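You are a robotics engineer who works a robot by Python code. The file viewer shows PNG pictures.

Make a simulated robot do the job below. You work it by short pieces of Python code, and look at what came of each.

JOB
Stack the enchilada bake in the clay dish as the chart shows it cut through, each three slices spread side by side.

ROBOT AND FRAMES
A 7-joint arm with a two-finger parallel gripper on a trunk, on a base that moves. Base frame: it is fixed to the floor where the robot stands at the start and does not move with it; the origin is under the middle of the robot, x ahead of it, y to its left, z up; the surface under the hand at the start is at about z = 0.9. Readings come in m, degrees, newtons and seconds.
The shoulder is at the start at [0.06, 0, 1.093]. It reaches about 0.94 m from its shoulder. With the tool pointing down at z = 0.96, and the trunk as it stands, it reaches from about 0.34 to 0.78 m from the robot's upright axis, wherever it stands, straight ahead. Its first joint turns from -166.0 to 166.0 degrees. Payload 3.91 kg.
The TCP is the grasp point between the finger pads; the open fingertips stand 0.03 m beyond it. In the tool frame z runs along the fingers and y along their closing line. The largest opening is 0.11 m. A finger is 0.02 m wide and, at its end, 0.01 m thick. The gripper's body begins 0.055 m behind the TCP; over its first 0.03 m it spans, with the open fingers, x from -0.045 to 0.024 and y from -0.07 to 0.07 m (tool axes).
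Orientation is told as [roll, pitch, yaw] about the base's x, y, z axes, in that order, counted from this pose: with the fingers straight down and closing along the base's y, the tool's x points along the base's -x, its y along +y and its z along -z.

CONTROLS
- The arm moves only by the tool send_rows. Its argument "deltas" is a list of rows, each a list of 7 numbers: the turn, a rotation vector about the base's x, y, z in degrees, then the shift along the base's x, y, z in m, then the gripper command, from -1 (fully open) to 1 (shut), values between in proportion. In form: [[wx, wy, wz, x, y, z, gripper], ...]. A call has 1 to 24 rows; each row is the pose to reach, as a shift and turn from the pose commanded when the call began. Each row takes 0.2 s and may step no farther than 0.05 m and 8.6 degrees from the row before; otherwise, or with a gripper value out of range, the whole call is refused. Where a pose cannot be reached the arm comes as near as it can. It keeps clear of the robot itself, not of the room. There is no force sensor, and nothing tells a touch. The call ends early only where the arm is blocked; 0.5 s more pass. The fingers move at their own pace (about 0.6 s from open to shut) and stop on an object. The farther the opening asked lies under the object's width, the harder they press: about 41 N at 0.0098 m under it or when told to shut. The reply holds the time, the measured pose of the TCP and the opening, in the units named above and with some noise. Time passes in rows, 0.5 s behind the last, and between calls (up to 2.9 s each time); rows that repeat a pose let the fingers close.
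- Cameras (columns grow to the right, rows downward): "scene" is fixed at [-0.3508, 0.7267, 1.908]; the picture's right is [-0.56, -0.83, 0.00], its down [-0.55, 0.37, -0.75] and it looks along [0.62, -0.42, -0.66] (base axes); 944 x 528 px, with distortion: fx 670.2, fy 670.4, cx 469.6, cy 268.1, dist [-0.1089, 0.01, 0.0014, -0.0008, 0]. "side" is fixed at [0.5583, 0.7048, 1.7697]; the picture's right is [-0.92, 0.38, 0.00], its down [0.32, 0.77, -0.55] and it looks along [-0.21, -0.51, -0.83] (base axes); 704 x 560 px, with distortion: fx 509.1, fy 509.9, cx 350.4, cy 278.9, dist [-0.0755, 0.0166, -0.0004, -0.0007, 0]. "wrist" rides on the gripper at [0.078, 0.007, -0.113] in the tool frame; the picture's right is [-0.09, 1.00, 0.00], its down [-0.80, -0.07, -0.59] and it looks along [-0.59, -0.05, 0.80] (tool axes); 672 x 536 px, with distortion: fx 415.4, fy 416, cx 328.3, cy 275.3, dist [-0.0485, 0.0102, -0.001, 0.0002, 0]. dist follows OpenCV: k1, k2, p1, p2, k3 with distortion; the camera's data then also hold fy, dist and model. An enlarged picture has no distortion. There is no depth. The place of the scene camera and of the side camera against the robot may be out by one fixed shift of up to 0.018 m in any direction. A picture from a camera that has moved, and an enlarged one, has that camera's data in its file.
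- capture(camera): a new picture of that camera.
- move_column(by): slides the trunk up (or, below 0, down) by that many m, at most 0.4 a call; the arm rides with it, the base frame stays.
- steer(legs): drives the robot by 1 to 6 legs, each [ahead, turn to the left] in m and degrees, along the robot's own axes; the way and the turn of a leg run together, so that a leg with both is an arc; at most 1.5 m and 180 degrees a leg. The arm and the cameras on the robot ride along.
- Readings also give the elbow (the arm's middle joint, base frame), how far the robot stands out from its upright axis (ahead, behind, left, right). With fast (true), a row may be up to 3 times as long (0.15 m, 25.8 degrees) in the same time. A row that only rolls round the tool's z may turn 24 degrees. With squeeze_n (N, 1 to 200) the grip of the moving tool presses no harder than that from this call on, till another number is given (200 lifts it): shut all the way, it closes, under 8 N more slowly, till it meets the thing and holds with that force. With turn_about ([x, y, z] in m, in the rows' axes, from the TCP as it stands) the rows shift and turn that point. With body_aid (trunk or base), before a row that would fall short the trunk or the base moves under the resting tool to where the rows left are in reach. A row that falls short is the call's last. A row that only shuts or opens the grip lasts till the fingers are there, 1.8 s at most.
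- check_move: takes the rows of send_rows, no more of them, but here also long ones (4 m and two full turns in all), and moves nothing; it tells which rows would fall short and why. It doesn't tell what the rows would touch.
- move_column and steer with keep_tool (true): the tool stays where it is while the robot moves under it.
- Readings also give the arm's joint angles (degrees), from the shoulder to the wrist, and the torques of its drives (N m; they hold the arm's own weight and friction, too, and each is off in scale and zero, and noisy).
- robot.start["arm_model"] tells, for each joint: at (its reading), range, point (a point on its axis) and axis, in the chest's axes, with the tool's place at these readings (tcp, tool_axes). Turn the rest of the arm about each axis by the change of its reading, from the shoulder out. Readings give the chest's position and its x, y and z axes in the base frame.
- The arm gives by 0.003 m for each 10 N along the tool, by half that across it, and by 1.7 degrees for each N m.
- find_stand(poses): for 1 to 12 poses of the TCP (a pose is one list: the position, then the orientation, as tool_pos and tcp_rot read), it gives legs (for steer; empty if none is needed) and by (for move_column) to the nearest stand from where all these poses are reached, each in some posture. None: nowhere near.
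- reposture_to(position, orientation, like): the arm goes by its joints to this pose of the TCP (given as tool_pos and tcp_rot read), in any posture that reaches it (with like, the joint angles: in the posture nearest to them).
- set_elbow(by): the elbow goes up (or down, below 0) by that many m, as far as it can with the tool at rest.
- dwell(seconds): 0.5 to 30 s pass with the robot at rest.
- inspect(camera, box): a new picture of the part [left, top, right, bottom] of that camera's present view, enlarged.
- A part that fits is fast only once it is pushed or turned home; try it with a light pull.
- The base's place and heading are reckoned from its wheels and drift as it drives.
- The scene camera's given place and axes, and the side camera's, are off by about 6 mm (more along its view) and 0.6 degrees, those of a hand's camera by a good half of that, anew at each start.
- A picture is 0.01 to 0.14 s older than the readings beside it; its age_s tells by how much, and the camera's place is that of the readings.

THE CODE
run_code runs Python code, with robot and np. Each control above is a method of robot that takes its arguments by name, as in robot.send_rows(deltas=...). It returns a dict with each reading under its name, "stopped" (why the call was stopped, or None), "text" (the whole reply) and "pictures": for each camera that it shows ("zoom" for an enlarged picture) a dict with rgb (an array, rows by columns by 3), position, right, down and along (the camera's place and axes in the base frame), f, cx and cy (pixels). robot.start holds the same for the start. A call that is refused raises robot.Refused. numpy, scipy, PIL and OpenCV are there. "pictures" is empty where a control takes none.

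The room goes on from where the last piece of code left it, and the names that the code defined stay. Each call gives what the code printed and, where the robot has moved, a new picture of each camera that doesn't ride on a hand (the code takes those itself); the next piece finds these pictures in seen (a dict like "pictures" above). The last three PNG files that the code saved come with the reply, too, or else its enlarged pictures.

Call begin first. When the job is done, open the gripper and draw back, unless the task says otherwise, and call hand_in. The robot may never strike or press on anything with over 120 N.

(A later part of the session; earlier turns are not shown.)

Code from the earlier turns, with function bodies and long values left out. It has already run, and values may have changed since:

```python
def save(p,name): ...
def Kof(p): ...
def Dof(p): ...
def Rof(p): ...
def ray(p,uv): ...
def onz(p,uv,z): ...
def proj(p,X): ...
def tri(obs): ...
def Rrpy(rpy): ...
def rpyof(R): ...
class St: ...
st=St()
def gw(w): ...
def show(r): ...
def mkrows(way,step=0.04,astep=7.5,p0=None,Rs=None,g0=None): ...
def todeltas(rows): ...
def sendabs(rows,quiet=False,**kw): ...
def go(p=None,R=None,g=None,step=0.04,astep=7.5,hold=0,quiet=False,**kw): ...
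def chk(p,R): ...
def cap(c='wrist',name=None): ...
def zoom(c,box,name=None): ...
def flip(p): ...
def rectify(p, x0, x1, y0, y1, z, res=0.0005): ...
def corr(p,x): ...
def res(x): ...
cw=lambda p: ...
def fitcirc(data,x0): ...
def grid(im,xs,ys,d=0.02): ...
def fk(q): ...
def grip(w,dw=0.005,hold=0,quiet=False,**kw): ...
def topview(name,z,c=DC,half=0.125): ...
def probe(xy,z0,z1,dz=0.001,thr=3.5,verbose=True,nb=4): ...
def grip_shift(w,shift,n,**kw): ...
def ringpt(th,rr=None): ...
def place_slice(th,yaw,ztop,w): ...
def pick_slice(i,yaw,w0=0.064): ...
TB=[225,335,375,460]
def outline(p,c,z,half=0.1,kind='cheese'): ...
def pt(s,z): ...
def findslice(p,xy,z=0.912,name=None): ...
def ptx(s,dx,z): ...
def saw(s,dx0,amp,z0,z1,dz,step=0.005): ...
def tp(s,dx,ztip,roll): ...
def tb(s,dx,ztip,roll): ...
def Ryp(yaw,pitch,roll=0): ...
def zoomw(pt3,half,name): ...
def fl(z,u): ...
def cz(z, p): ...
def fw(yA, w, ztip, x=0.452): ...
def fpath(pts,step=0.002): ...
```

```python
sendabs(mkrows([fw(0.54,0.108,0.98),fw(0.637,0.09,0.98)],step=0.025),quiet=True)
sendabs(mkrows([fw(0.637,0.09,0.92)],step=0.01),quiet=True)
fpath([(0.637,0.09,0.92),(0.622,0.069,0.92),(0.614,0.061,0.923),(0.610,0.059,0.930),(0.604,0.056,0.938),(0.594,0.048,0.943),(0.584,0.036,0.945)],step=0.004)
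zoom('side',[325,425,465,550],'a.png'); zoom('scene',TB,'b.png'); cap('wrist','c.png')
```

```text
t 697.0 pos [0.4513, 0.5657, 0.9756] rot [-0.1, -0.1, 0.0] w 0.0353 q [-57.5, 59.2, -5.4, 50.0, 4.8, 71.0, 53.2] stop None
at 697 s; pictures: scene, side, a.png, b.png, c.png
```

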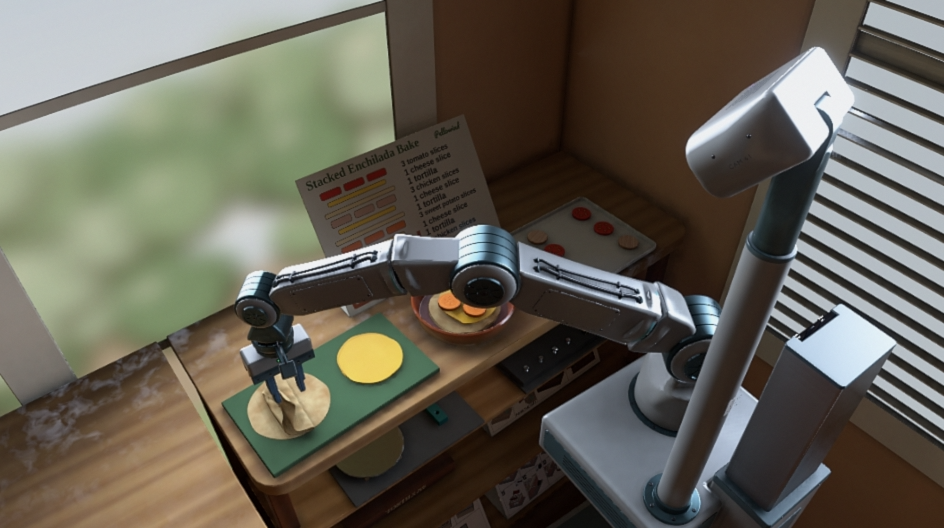

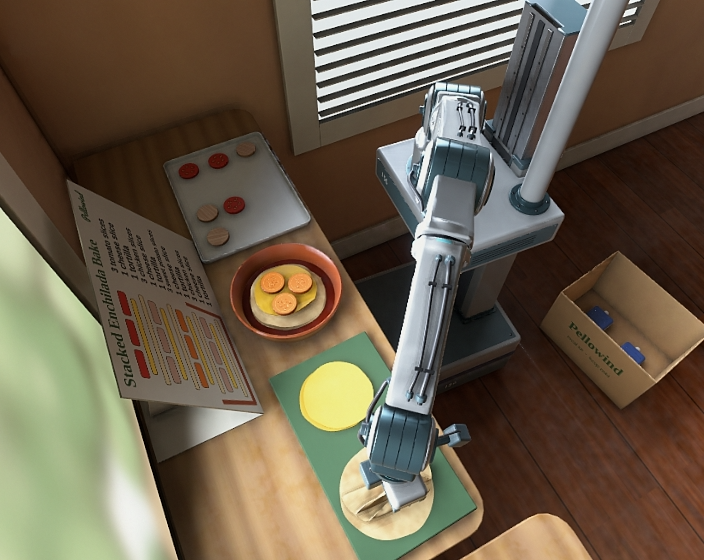

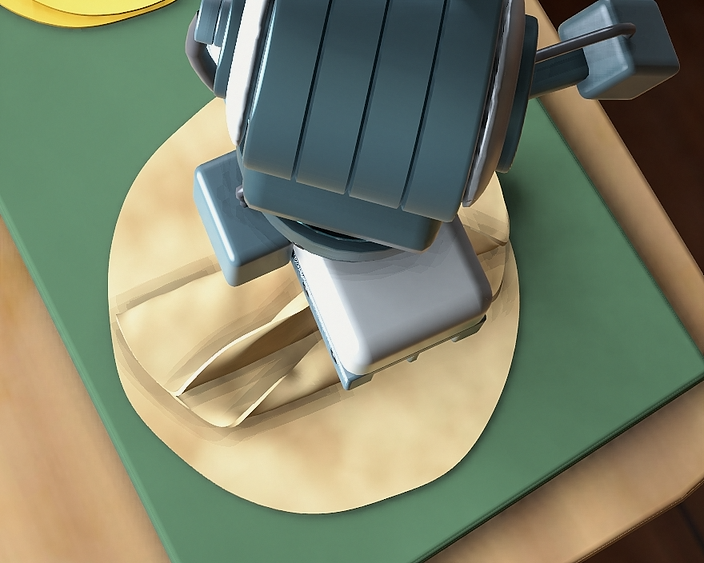

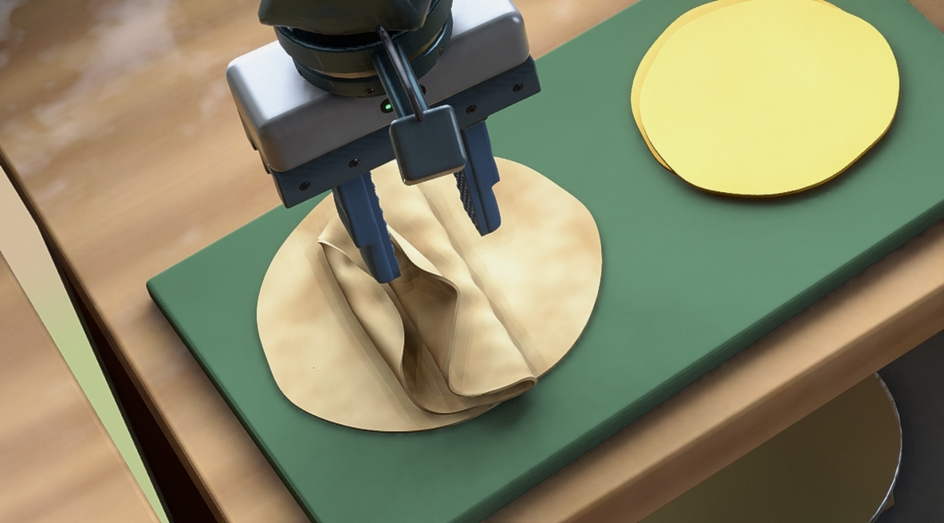

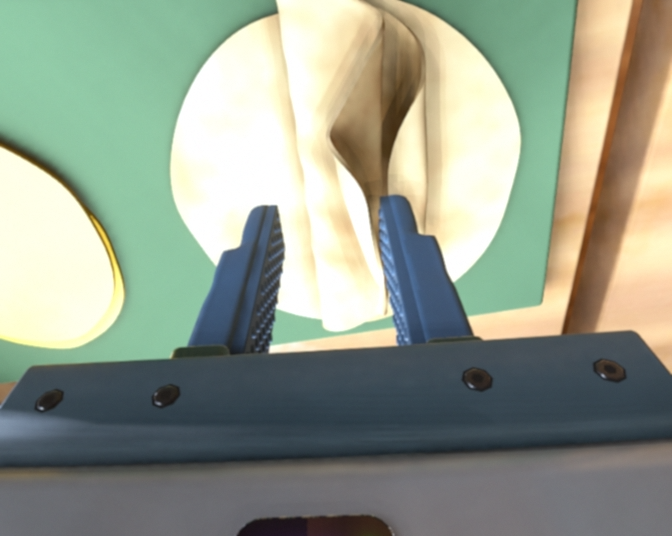

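```python
fpath([(0.584,0.036,0.945),(0.581,0.02,0.945),(0.580,0.008,0.945)],step=0.004)
cap('wrist','a.png')
fpath([(0.580,0.008,0.945),(0.580,0.001,0.945)],step=0.0035)
go(hold=2)
zoom('scene',TB,'b.png'); cap('wrist','c.png')
```

```text
t 699.2 pos [0.4523, 0.5765, 0.9737] rot [-0.2, 0.0, 0.0] w 0.0084 q [-57.9, 61.3, -5.4, 45.8, 4.8, 73.1, 53.8] stop None
t 699.9 pos [0.4512, 0.579, 0.9762] rot [-0.2, 0.0, 0.0] w 0.002 q [-57.9, 62.1, -5.4, 44.0, 4.8, 74.2, 54.0] stop None
t 700.6 pos [0.4513, 0.5789, 0.9761] rot [-0.2, 0.0, 0.0] w 0.002 q [-57.9, 62.1, -5.4, 44.1, 4.8, 74.1, 54.0] stop None
at 701 s; pictures: scene, side, a.png, b.png, c.png
```

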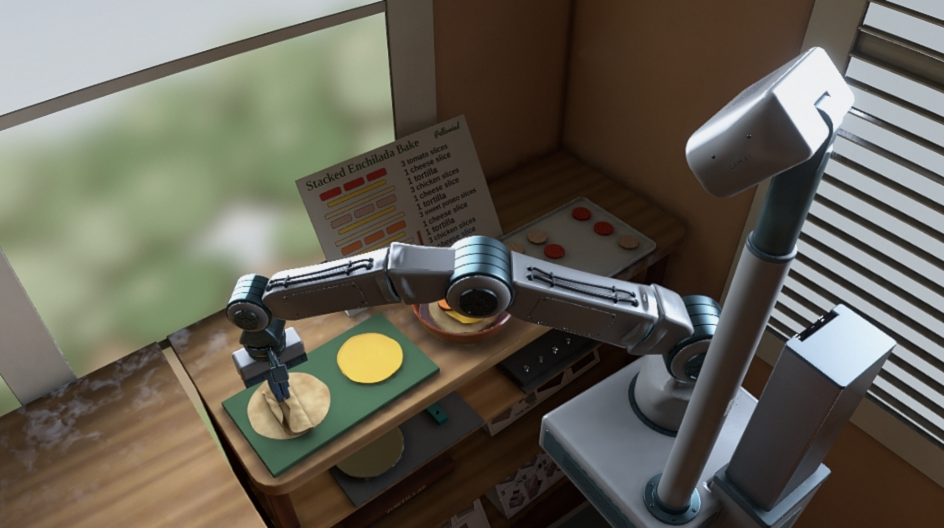

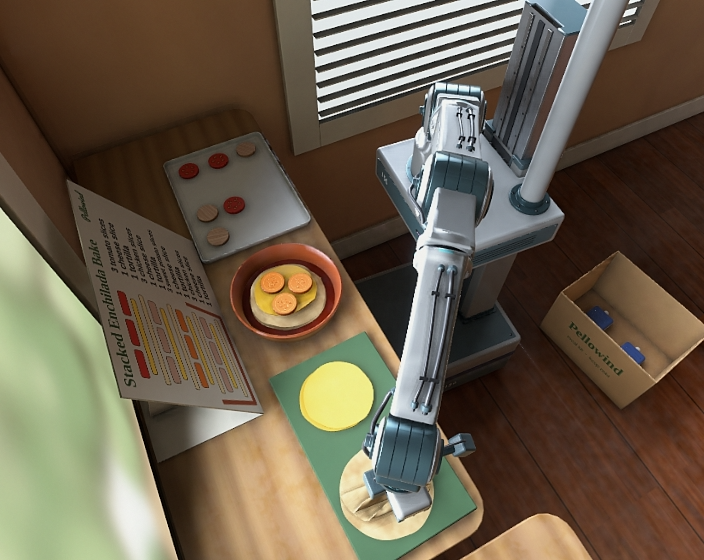

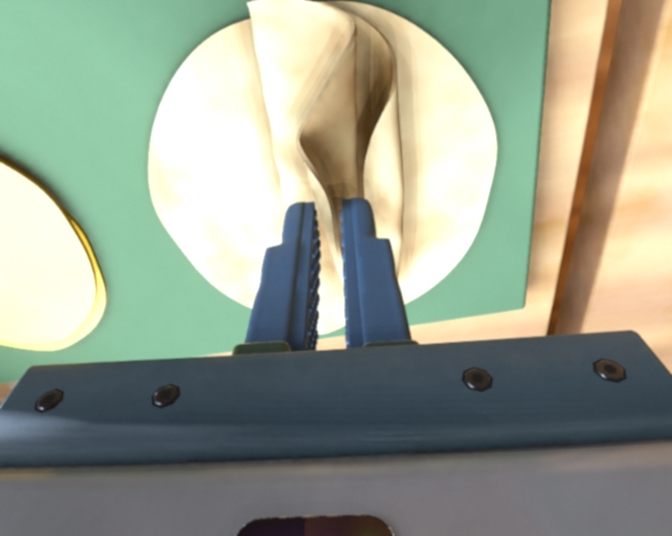

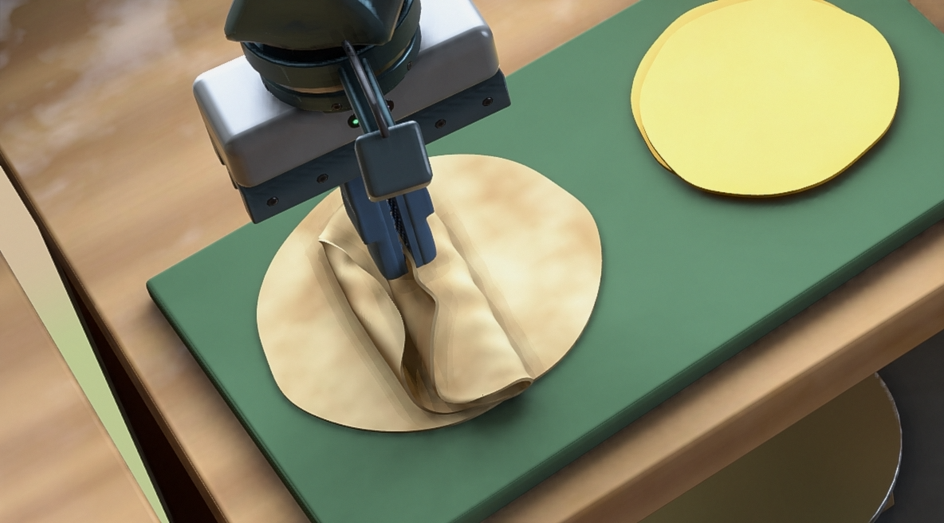

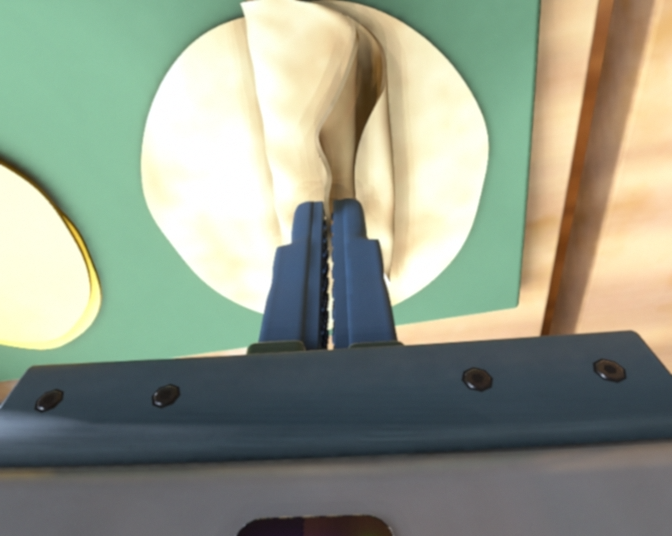

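```python
def ft(y,z,roll,x=0.452,yaw=0):
    R=Rrpy([roll,0,yaw]);return (np.array([x,y,z])-0.03*R[:,2],R,None)
sendabs(mkrows([ft(0.572,0.959,0),ft(0.556,0.969,8),ft(0.54,0.967,20)],step=0.005,astep=3))
zoom('scene',TB,'a.png')
sendabs(mkrows([ft(0.522,0.955,35),ft(0.512,0.940,45)],step=0.005,astep=3))
zoom('side',[325,425,465,550],'b.png'); zoom('scene',TB,'c.png')
```

```text
t 704.5 pos [0.4516, 0.5295, 0.9942] rot [19.9, -0.1, 0.1] w 0.002 q [-47.4, 43.5, 3.7, 79.6, 15.0, 42.4, 39.9] stop None
t 707.0 pos [0.4533, 0.49, 0.9591] rot [45.2, 0.0, -0.1] w 0.002 q [-11.8, 49.1, 41.4, 101.3, 33.0, 11.0, 3.1] stop None
at 707 s; pictures: scene, side, a.png, b.png, c.png
```

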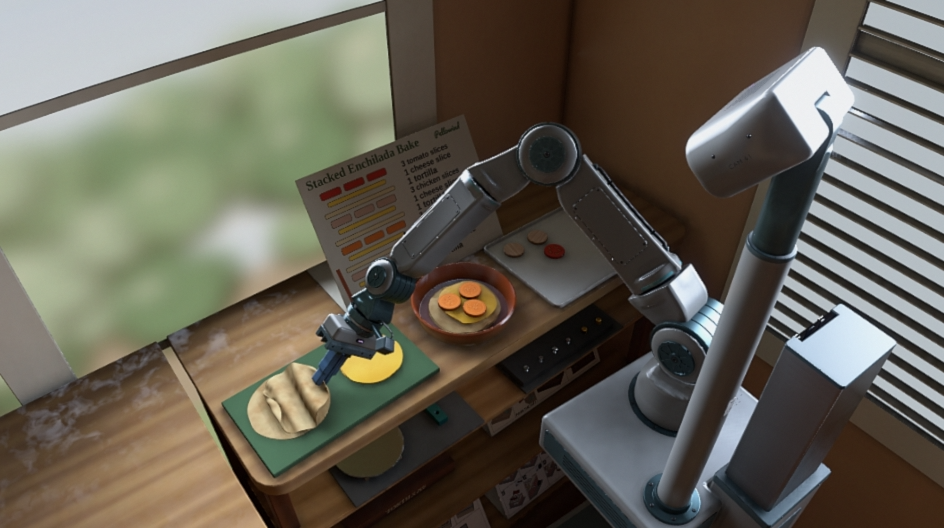

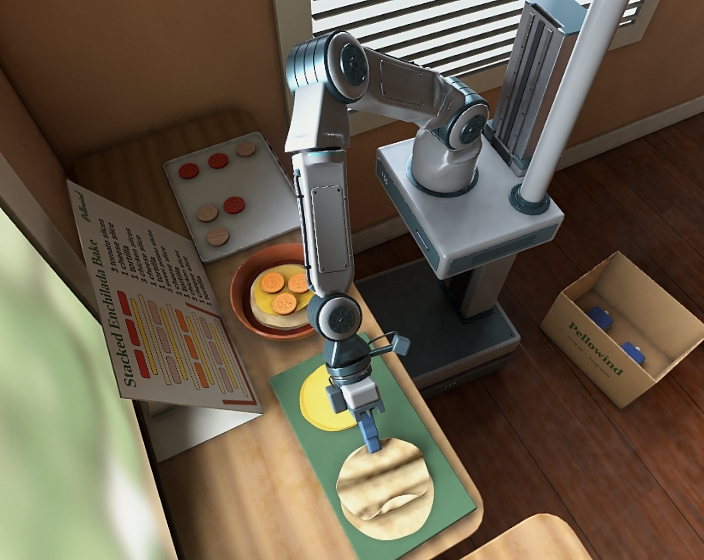

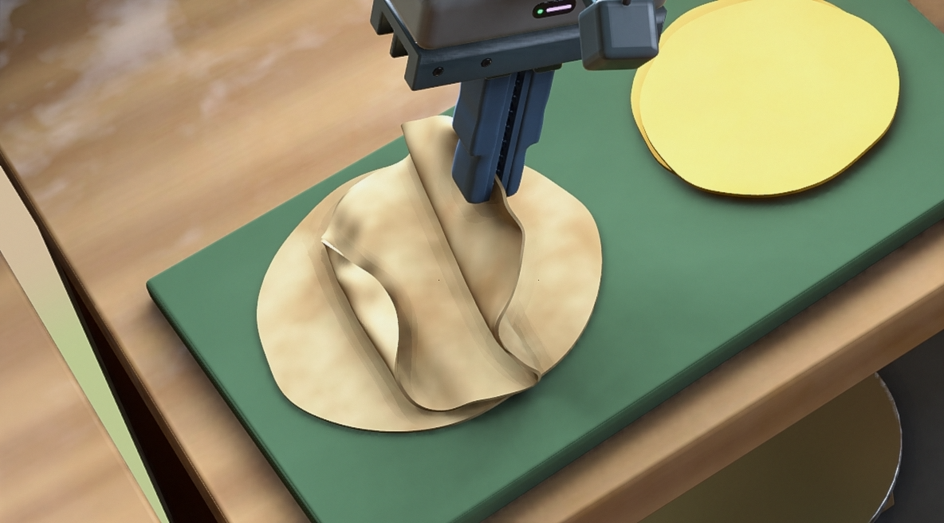

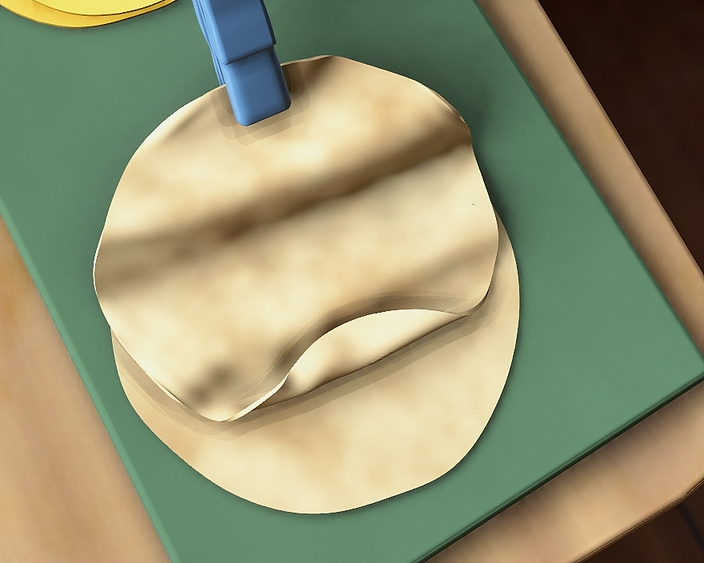

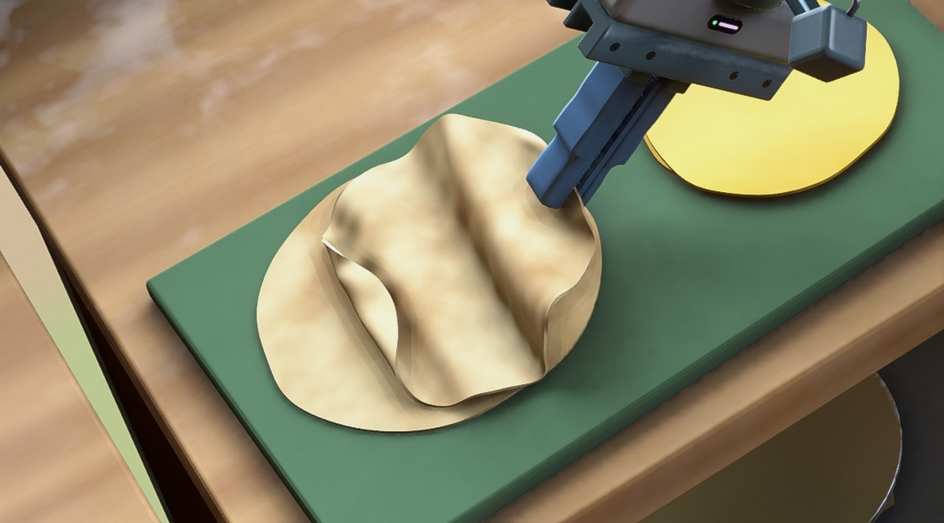

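```python
sendabs(mkrows([ft(0.503,0.932,45),ft(0.497,0.927,45)],step=0.004,astep=3))
grip(0.010,dw=0.003,hold=1)
sendabs(mkrows([ft(0.480,0.936,45),ft(0.465,0.96,40),ft(0.47,1.0,15)],step=0.008,astep=5))
zoom('side',[325,425,465,550],'b.png'); zoom('scene',TB,'c.png')
```

```text
t 708.8 pos [0.4513, 0.4761, 0.947] rot [45.2, 0.0, -0.1] w 0.002 q [-8.8, 50.6, 43.5, 103.6, 32.4, 9.2, 1.0] stop None
t 709.7 pos [0.4518, 0.476, 0.9469] rot [45.1, 0.0, -0.1] w 0.0098 q [-8.8, 50.6, 43.4, 103.5, 32.4, 9.3, 1.0] stop None
  tq [-0.53, -17.87, 5.83, -4.91, 0.1, 0.09, 0.06]
t 713.0 pos [0.4524, 0.4615, 1.0284] rot [14.9, 0.0, -0.1] w 0.0098 q [-43.4, 35.6, 4.3, 87.3, 10.4, 46.7, 40.3] stop None
at 713 s; pictures: scene, side, b.png, c.png
```

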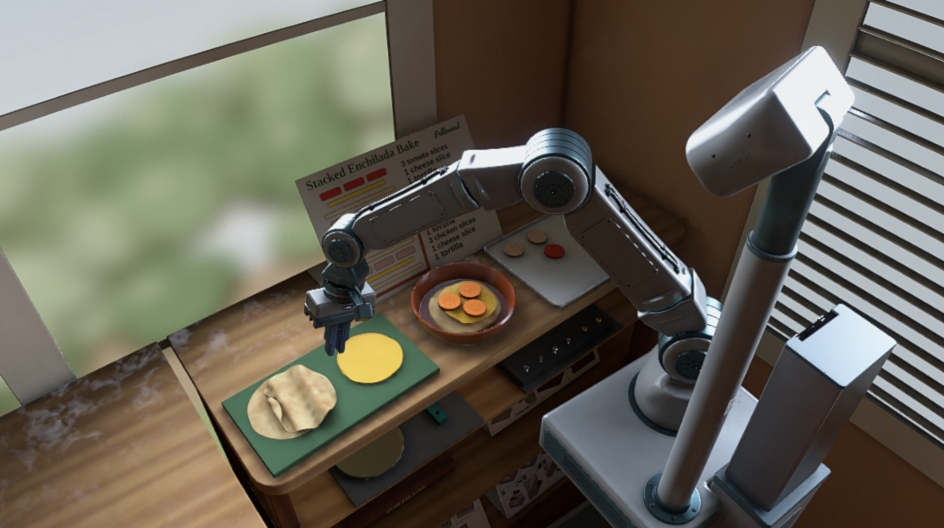

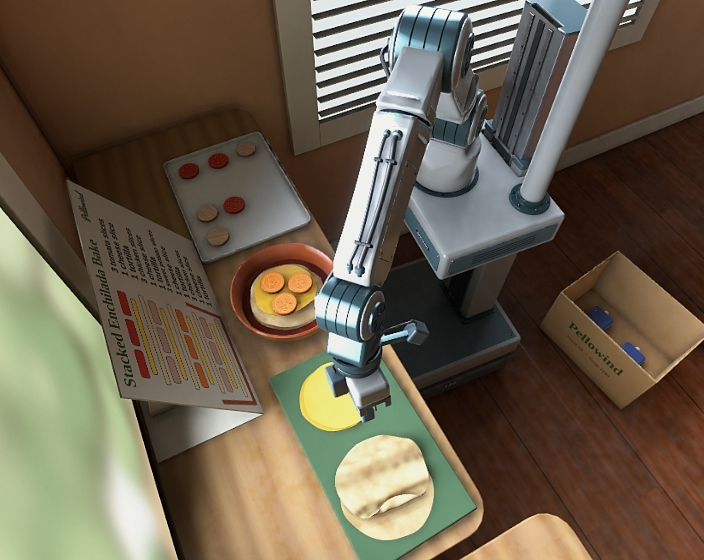

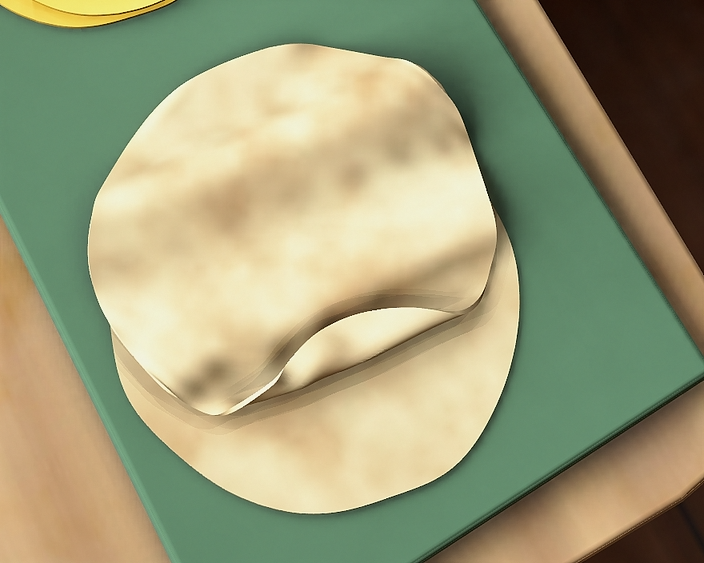

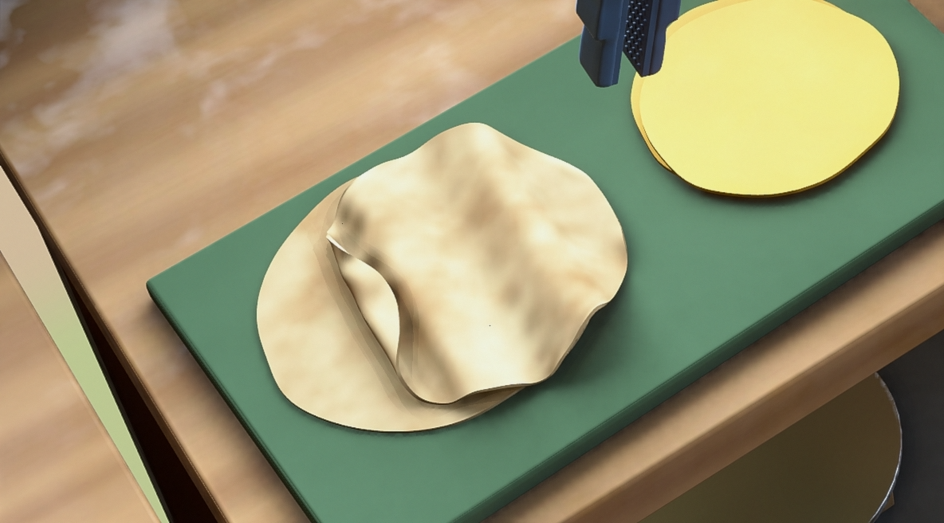

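```python
go([0.425,0.545,1.04],[0,0,0],g=-1)
p0=topview('a.png',0.917,c=(0.455,0.56),half=0.11)
go([0.37,0.56,1.0],Ryp(0,-35))
go([0.36,0.56,0.97])
p3,z3=zoomw([0.44,0.55,0.92],170,'b.png')
go([0.39,0.56,1.02])
```

```text
t 714.2 pos [0.4238, 0.5431, 1.04] rot [-0.1, -0.2, -0.1] w 0.1099 q [-57.0, 48.5, -1.6, 60.2, 1.1, 71.2, 55.6] stop None
t 715.7 pos [0.3697, 0.5588, 1.0018] rot [0.0, -35.2, -0.3] w 0.1099 q [-86.6, 45.7, -24.5, 83.4, -23.2, 43.7, 86.7] stop None
t 716.4 pos [0.3591, 0.5604, 0.9727] rot [-0.1, -35.2, -0.3] w 0.1099 q [-88.0, 48.1, -24.9, 84.6, -23.4, 41.3, 89.4] stop None
t 717.3 pos [0.3883, 0.5598, 1.0211] rot [0.0, -34.9, -0.3] w 0.1099 q [-84.1, 44.9, -23.7, 80.8, -22.6, 45.6, 83.3] stop None
at 717 s; pictures: scene, side, a.png, b.png
```

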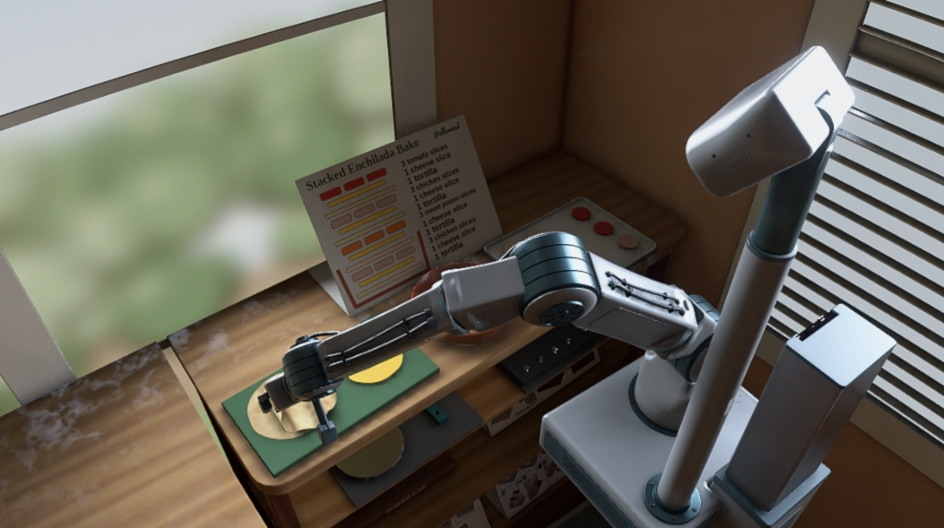

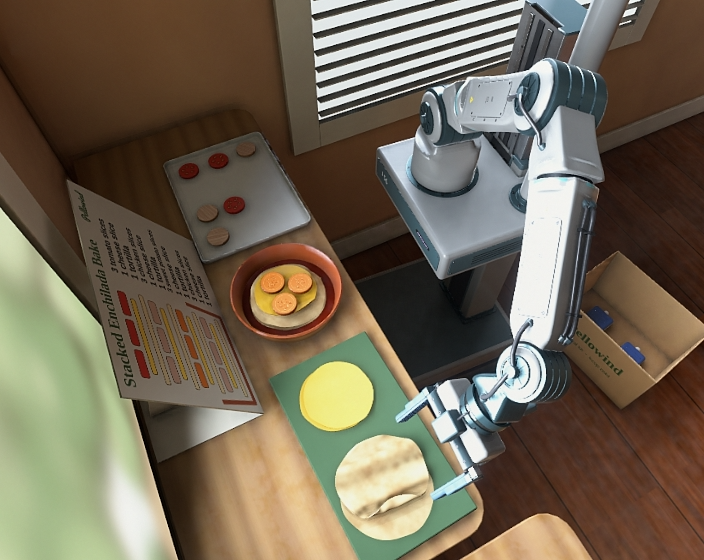

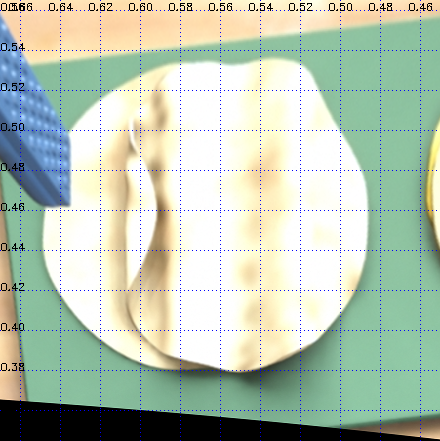

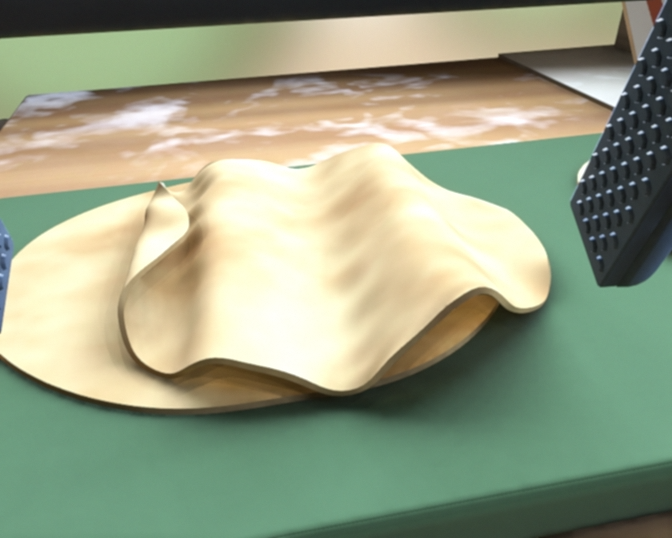

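```python
go([0.455,0.556,1.0],[2,0,0],g=gw(0.005))
go([0.455,0.556,0.956],step=0.015,quiet=True)
o=probe([0.455,0.556],0.953,0.942,thr=2.5)
zoom('scene',TB,'a.png')
w0=0.005;w1=0.040
grip_shift(w1,np.array([0,np.cos(np.radians(2)),np.sin(np.radians(2))])*(w1-w0)/2,9)
zoom('scene',TB,'b.png');cap('wrist','c.png')
```

```text
t 718.8 pos [0.4539, 0.555, 1.0017] rot [2.1, 0.1, 0.3] w 0.0043 q [-54.6, 54.8, -0.9, 54.3, 2.2, 69.3, 53.1] stop None
0.9530 0.2mm -0.0N | 0.9520 1.1mm 0.1N | 0.9510 -1.2mm -0.3N | 0.9500 0.1mm -0.4N | 0.9490 -1.7mm -0.5N | 0.9480 -0.5mm 0.2N | 0.9470 0.1mm 0.5N | 0.9460 -0.8mm 1.9N | 0.9450 0.2mm 2.6N
t 726.6 pos [0.4556, 0.5728, 0.9464] rot [1.5, 0.0, 0.1] w 0.0404 q [-55.6, 61.7, -1.1, 49.9, 2.0, 67.1, 54.3] stop None
  tq [-0.59, -22.15, 0.17, -7.37, 0.17, -0.24, 0.01]
at 727 s; pictures: scene, side, a.png, b.png, c.png
```

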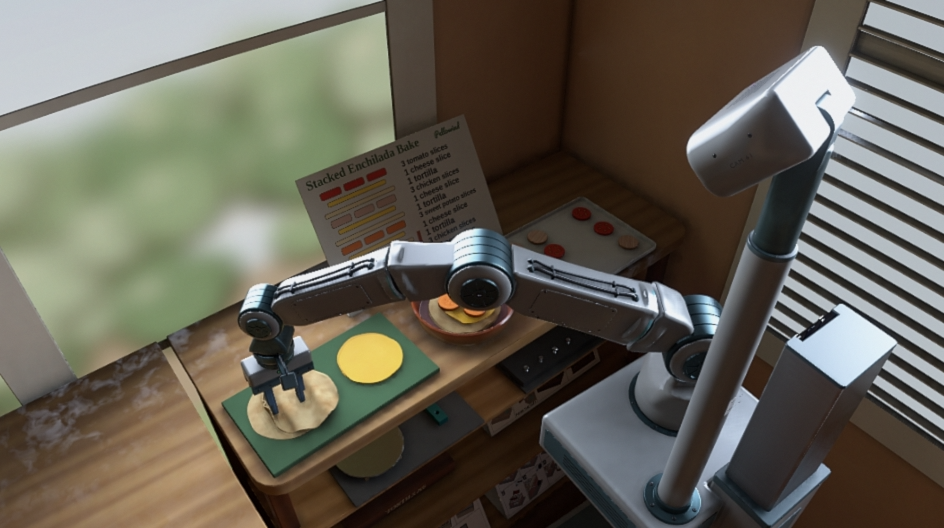

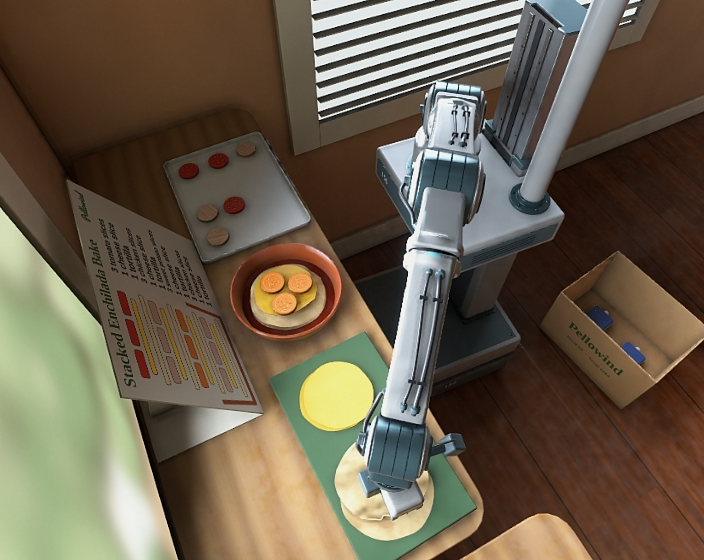

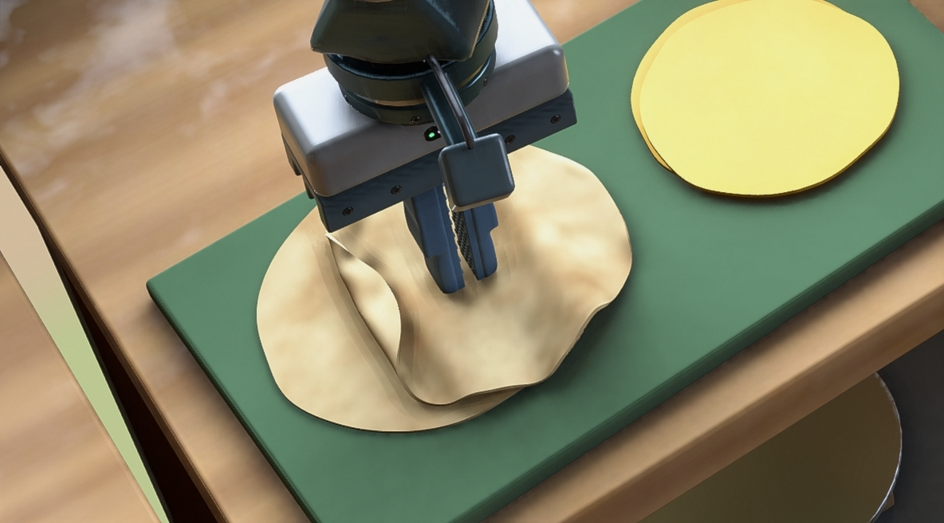

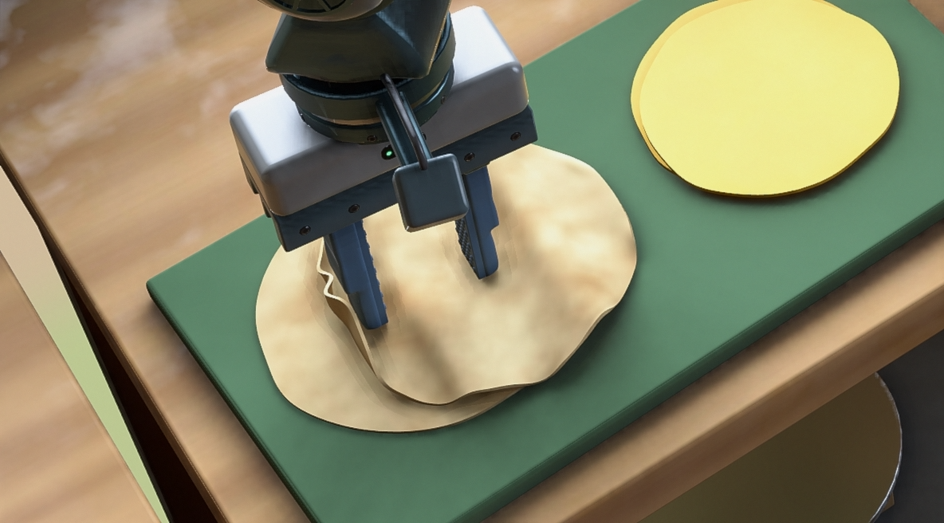

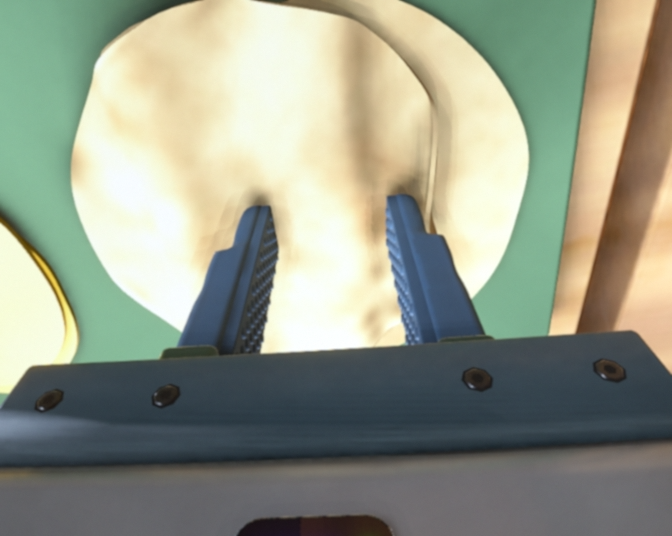

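```python
w0=0.040;w1=0.066
grip_shift(w1,np.array([0,np.cos(np.radians(2)),np.sin(np.radians(1.0))])*(w1-w0)/2,8)
go(hold=5)
zoom('scene',TB,'a.png')
go([st.p[0],st.p[1],0.96],step=0.005,quiet=True)
go([0.43,0.55,1.03],step=0.03)
zoom('scene',TB,'b.png');zoom('side',[325,425,465,550],'c.png')
```

```text
t 728.5 pos [0.4536, 0.5859, 0.9465] rot [1.5, -0.2, -0.1] w 0.0662 q [-56.3, 64.2, -1.2, 44.7, 1.9, 69.8, 55.2] stop None
  tq [-1.33, -22.44, 0.16, -7.5, 0.17, -0.14, 0.11]
t 729.8 pos [0.4539, 0.586, 0.9467] rot [1.8, 0.0, -0.1] w 0.0662 q [-56.1, 64.1, -1.1, 45.0, 2.1, 69.5, 55.1] stop None
t 731.9 pos [0.4272, 0.5502, 1.0285] rot [2.1, -0.1, -0.1] w 0.0659 q [-56.3, 49.2, -1.0, 60.6, 2.1, 68.4, 55.0] stop None
at 732 s; pictures: scene, side, a.png, b.png, c.png
```

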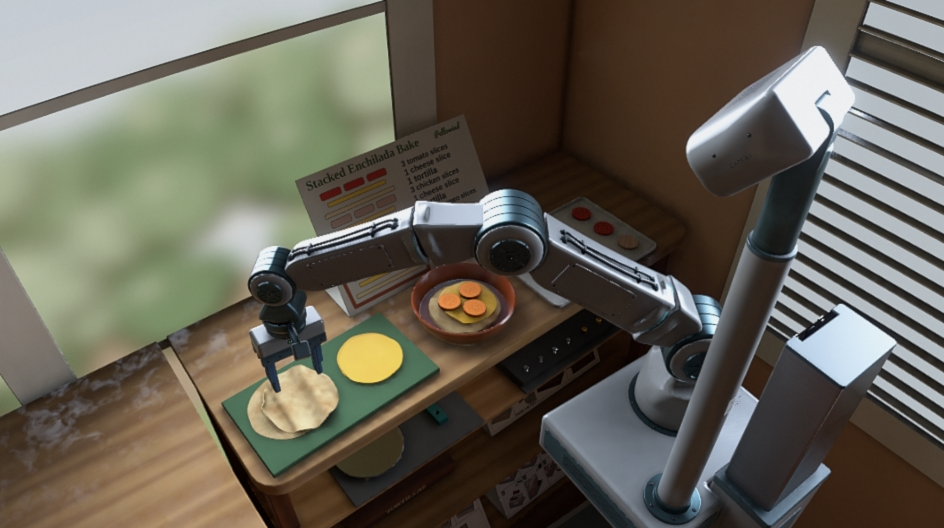

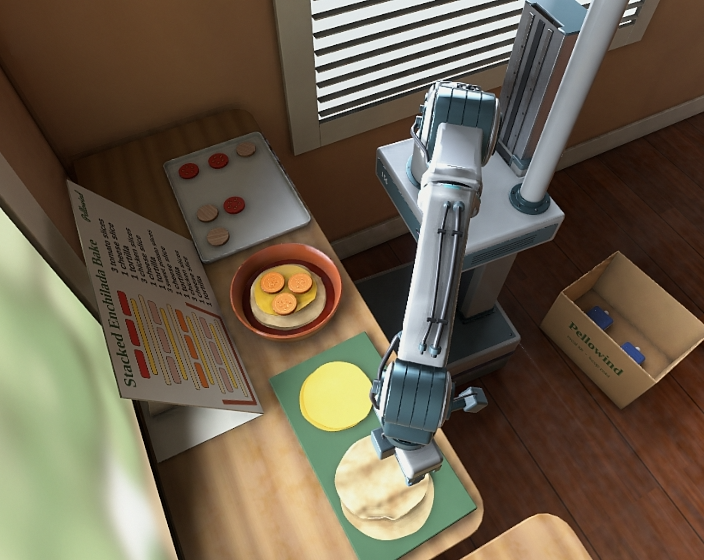

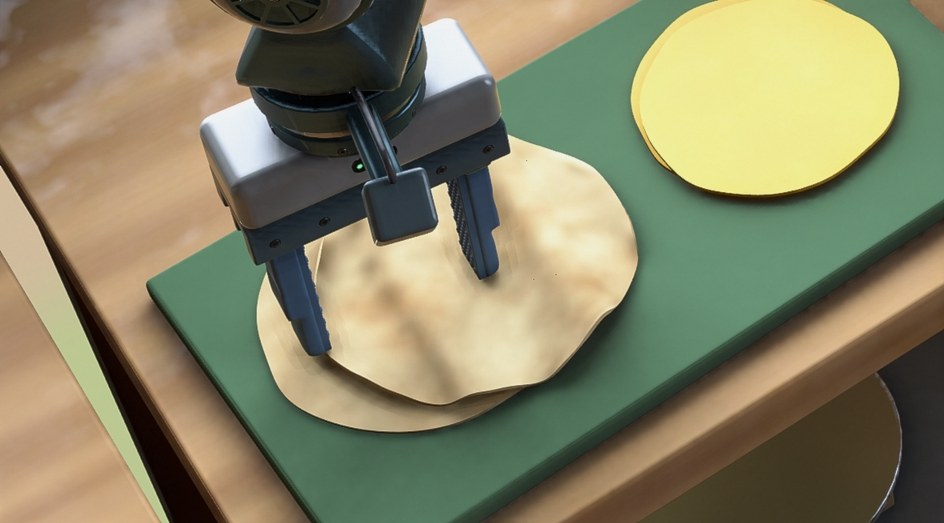

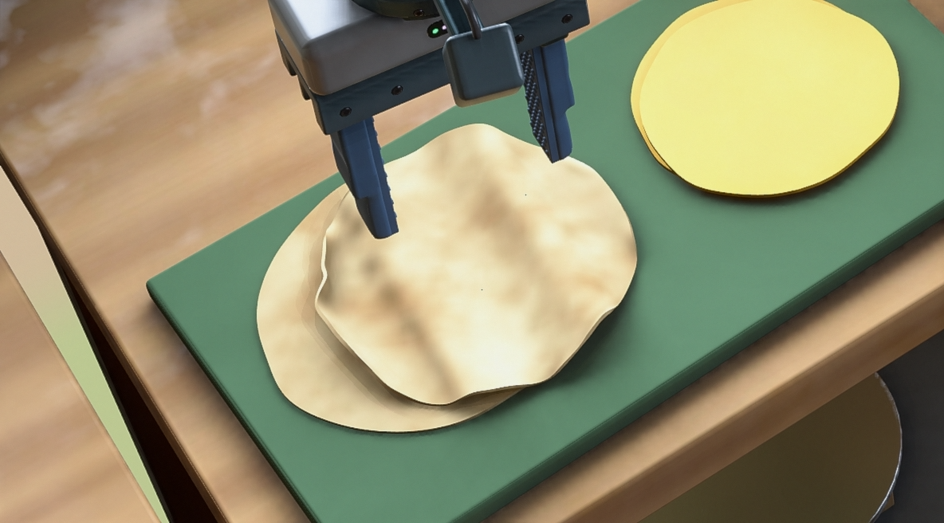

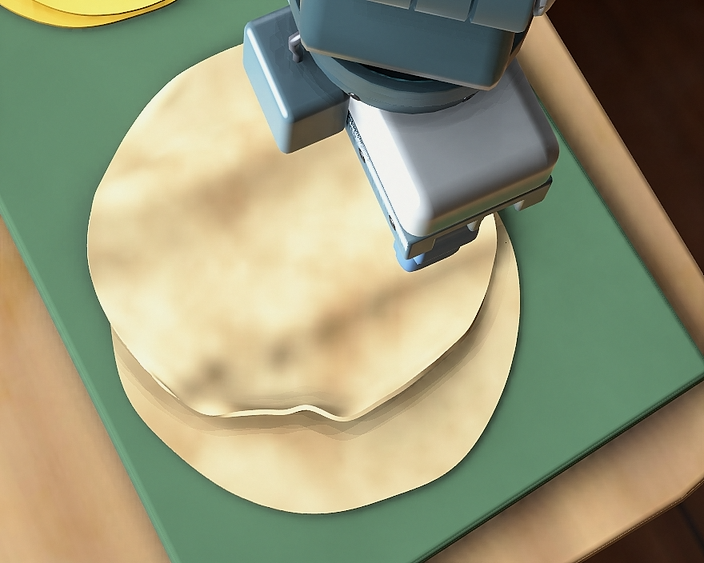

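```python
def iron(x,y0,w0,w1,z,roll=1.5,yaw=0):
    R=Rrpy([roll,0,yaw]);v=R[:,1]*np.sign(roll)
    go([x,y0,z+0.025],R,g=gw(w0),hold=1,quiet=True)
    go([x,y0,z],step=0.005,quiet=True)
    grip_shift(w1,v*(w1-w0)/2*np.array([1,1,0.6]),int((w1-w0)/0.004),quiet=True)
    go(hold=3,quiet=True)
    go([st.p[0],st.p[1],z+0.025],step=0.008,quiet=True)
def pat(xy,z,yaw=0,w=0.02,up=0.03,hold=3):
    go([*xy,z+up],[0,0,yaw],g=gw(w),quiet=True)
    go([*xy,z+0.008],step=0.008,quiet=True)
    r=go([*xy,z],step=0.003,hold=hold,quiet=True)
    go([*xy,z+up],step=0.01,quiet=True); return r
iron(0.476,0.566,0.025,0.062,0.9453)
iron(0.434,0.566,0.025,0.062,0.9453)
go([0.455,0.52,0.985],quiet=True)
pat((0.455,0.518),0.9452,yaw=90,w=0.02)
pat((0.455,0.518),0.9448,yaw=90,w=0.065)
pat((0.457,0.518),0.9435,yaw=90,w=0.105)
pat((0.457,0.582),0.9452,yaw=90,w=0.10)
go([0.425,0.545,1.04],[0,0,0],g=-1)
p0=topview('a.png',0.917,c=(0.455,0.56),half=0.11)
go([0.37,0.56,1.0],Ryp(0,-35))
go([0.36,0.56,0.97])
p3,z3=zoomw([0.44,0.55,0.92],170,'b.png')
go([0.39,0.56,1.02]);zoom('side',[325,425,465,550],'c.png')
```

```text
tq [-0.17, -23.79, 0.36, -6.96, 0.08, 0.14, -0.01]
  tq [-0.96, -22.04, 0.79, -7.36, 0.21, -0.26, -0.01]
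t 769.1 pos [0.4264, 0.5456, 1.0397] rot [0.2, 0.0, -0.1] w 0.1102 q [-55.6, 48.9, 1.0, 59.5, -0.6, 71.4, 56.5] stop None
t 770.8 pos [0.3706, 0.5602, 1.0] rot [0.1, -35.1, -0.2] w 0.1102 q [-84.0, 45.3, -20.6, 83.2, -26.8, 44.3, 88.8] stop None
t 771.4 pos [0.3593, 0.5588, 0.9701] rot [0.2, -35.0, -0.2] w 0.1102 q [-85.7, 47.4, -21.3, 85.1, -27.3, 41.5, 92.0] stop None
t 772.3 pos [0.3894, 0.5597, 1.0202] rot [0.0, -34.9, -0.1] w 0.1102 q [-81.6, 44.3, -19.9, 80.6, -26.0, 46.3, 85.3] stop None
at 772 s; pictures: scene, side, a.png, b.png, c.png
```

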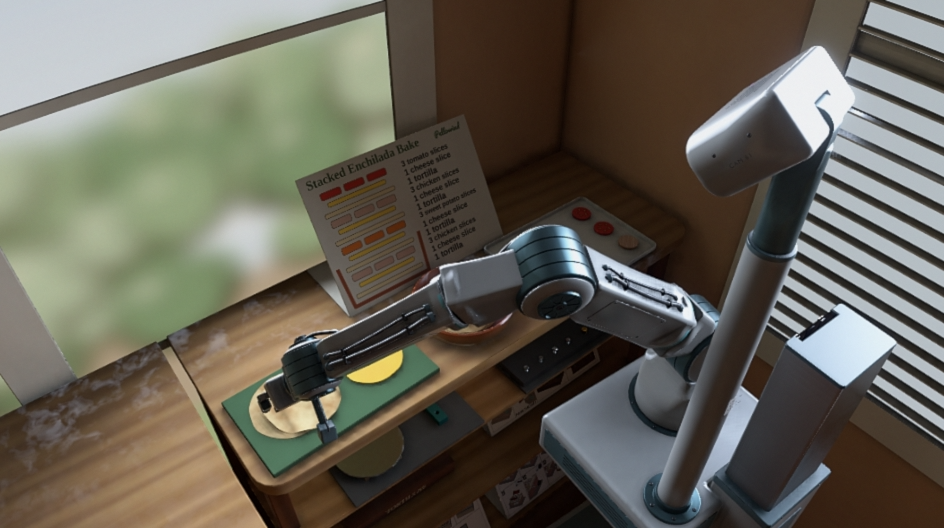

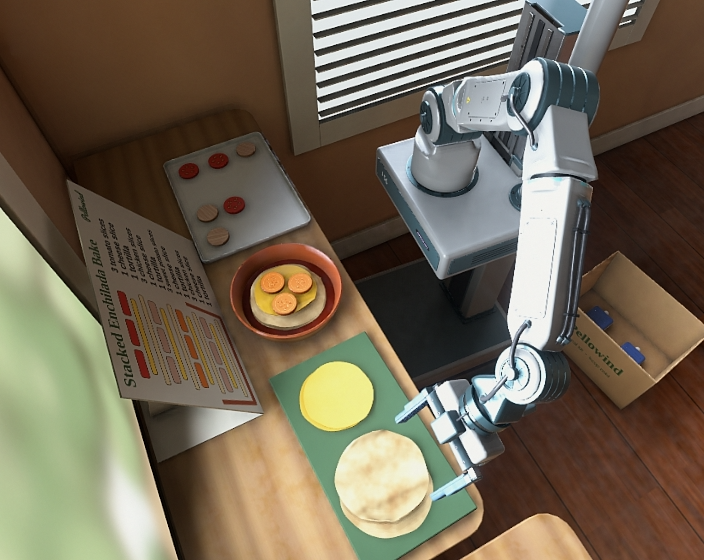

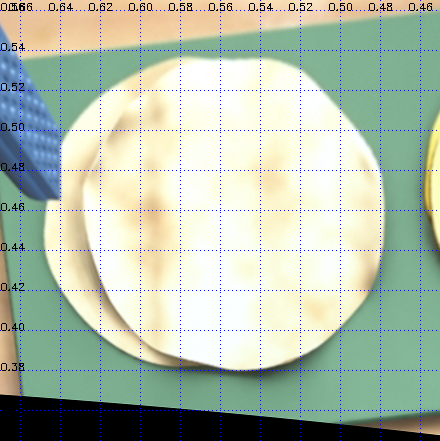

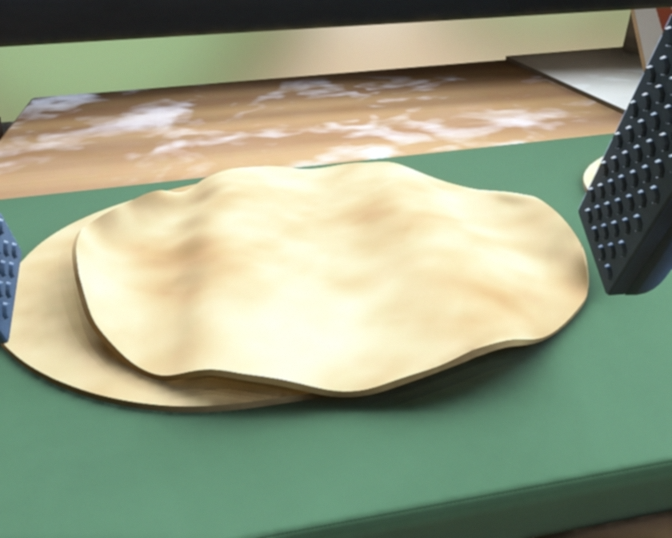

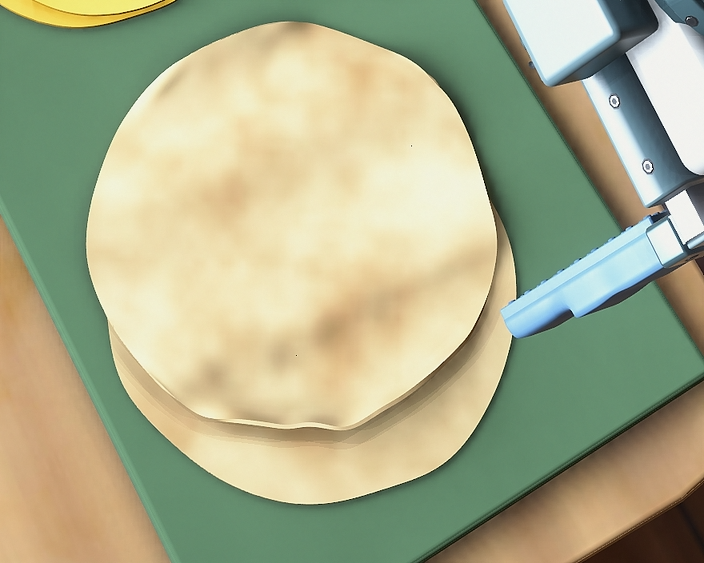

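```python
c=(0.458,0.553)
go([*c,1.0],[0,0,0],g=gw(0.075),squeeze_n=200)
go([*c,0.956],step=0.015,quiet=True)
o=probe(c,0.952,0.941,thr=4)
grip(0.055,dw=0.004)
zoom('scene',TB,'a.png');cap('wrist','b.png')
```

```text
t 773.8 pos [0.4582, 0.552, 1.0002] rot [-0.1, 0.1, 0.0] w 0.0751 q [-53.5, 56.3, 1.5, 51.7, -1.2, 72.2, 54.8] stop None
0.9520 0.4mm -0.0N | 0.9510 -0.7mm -0.3N | 0.9500 -0.7mm 0.2N | 0.9490 0.4mm 0.3N | 0.9480 0.4mm -0.3N | 0.9470 -0.9mm 0.3N | 0.9460 -0.2mm 1.1N | 0.9450 0.6mm 2.5N | 0.9440 1.6mm 4.3N
t 785.5 pos [0.4578, 0.5534, 0.9455] rot [0.1, 0.0, -0.1] w 0.0529 q [-53.7, 59.4, 1.4, 54.6, -1.4, 65.8, 55.0] stop None
  tq [-0.63, -21.14, 0.14, -6.16, 0.06, 0.03, 0.03]
at 786 s; pictures: scene, side, a.png, b.png
```

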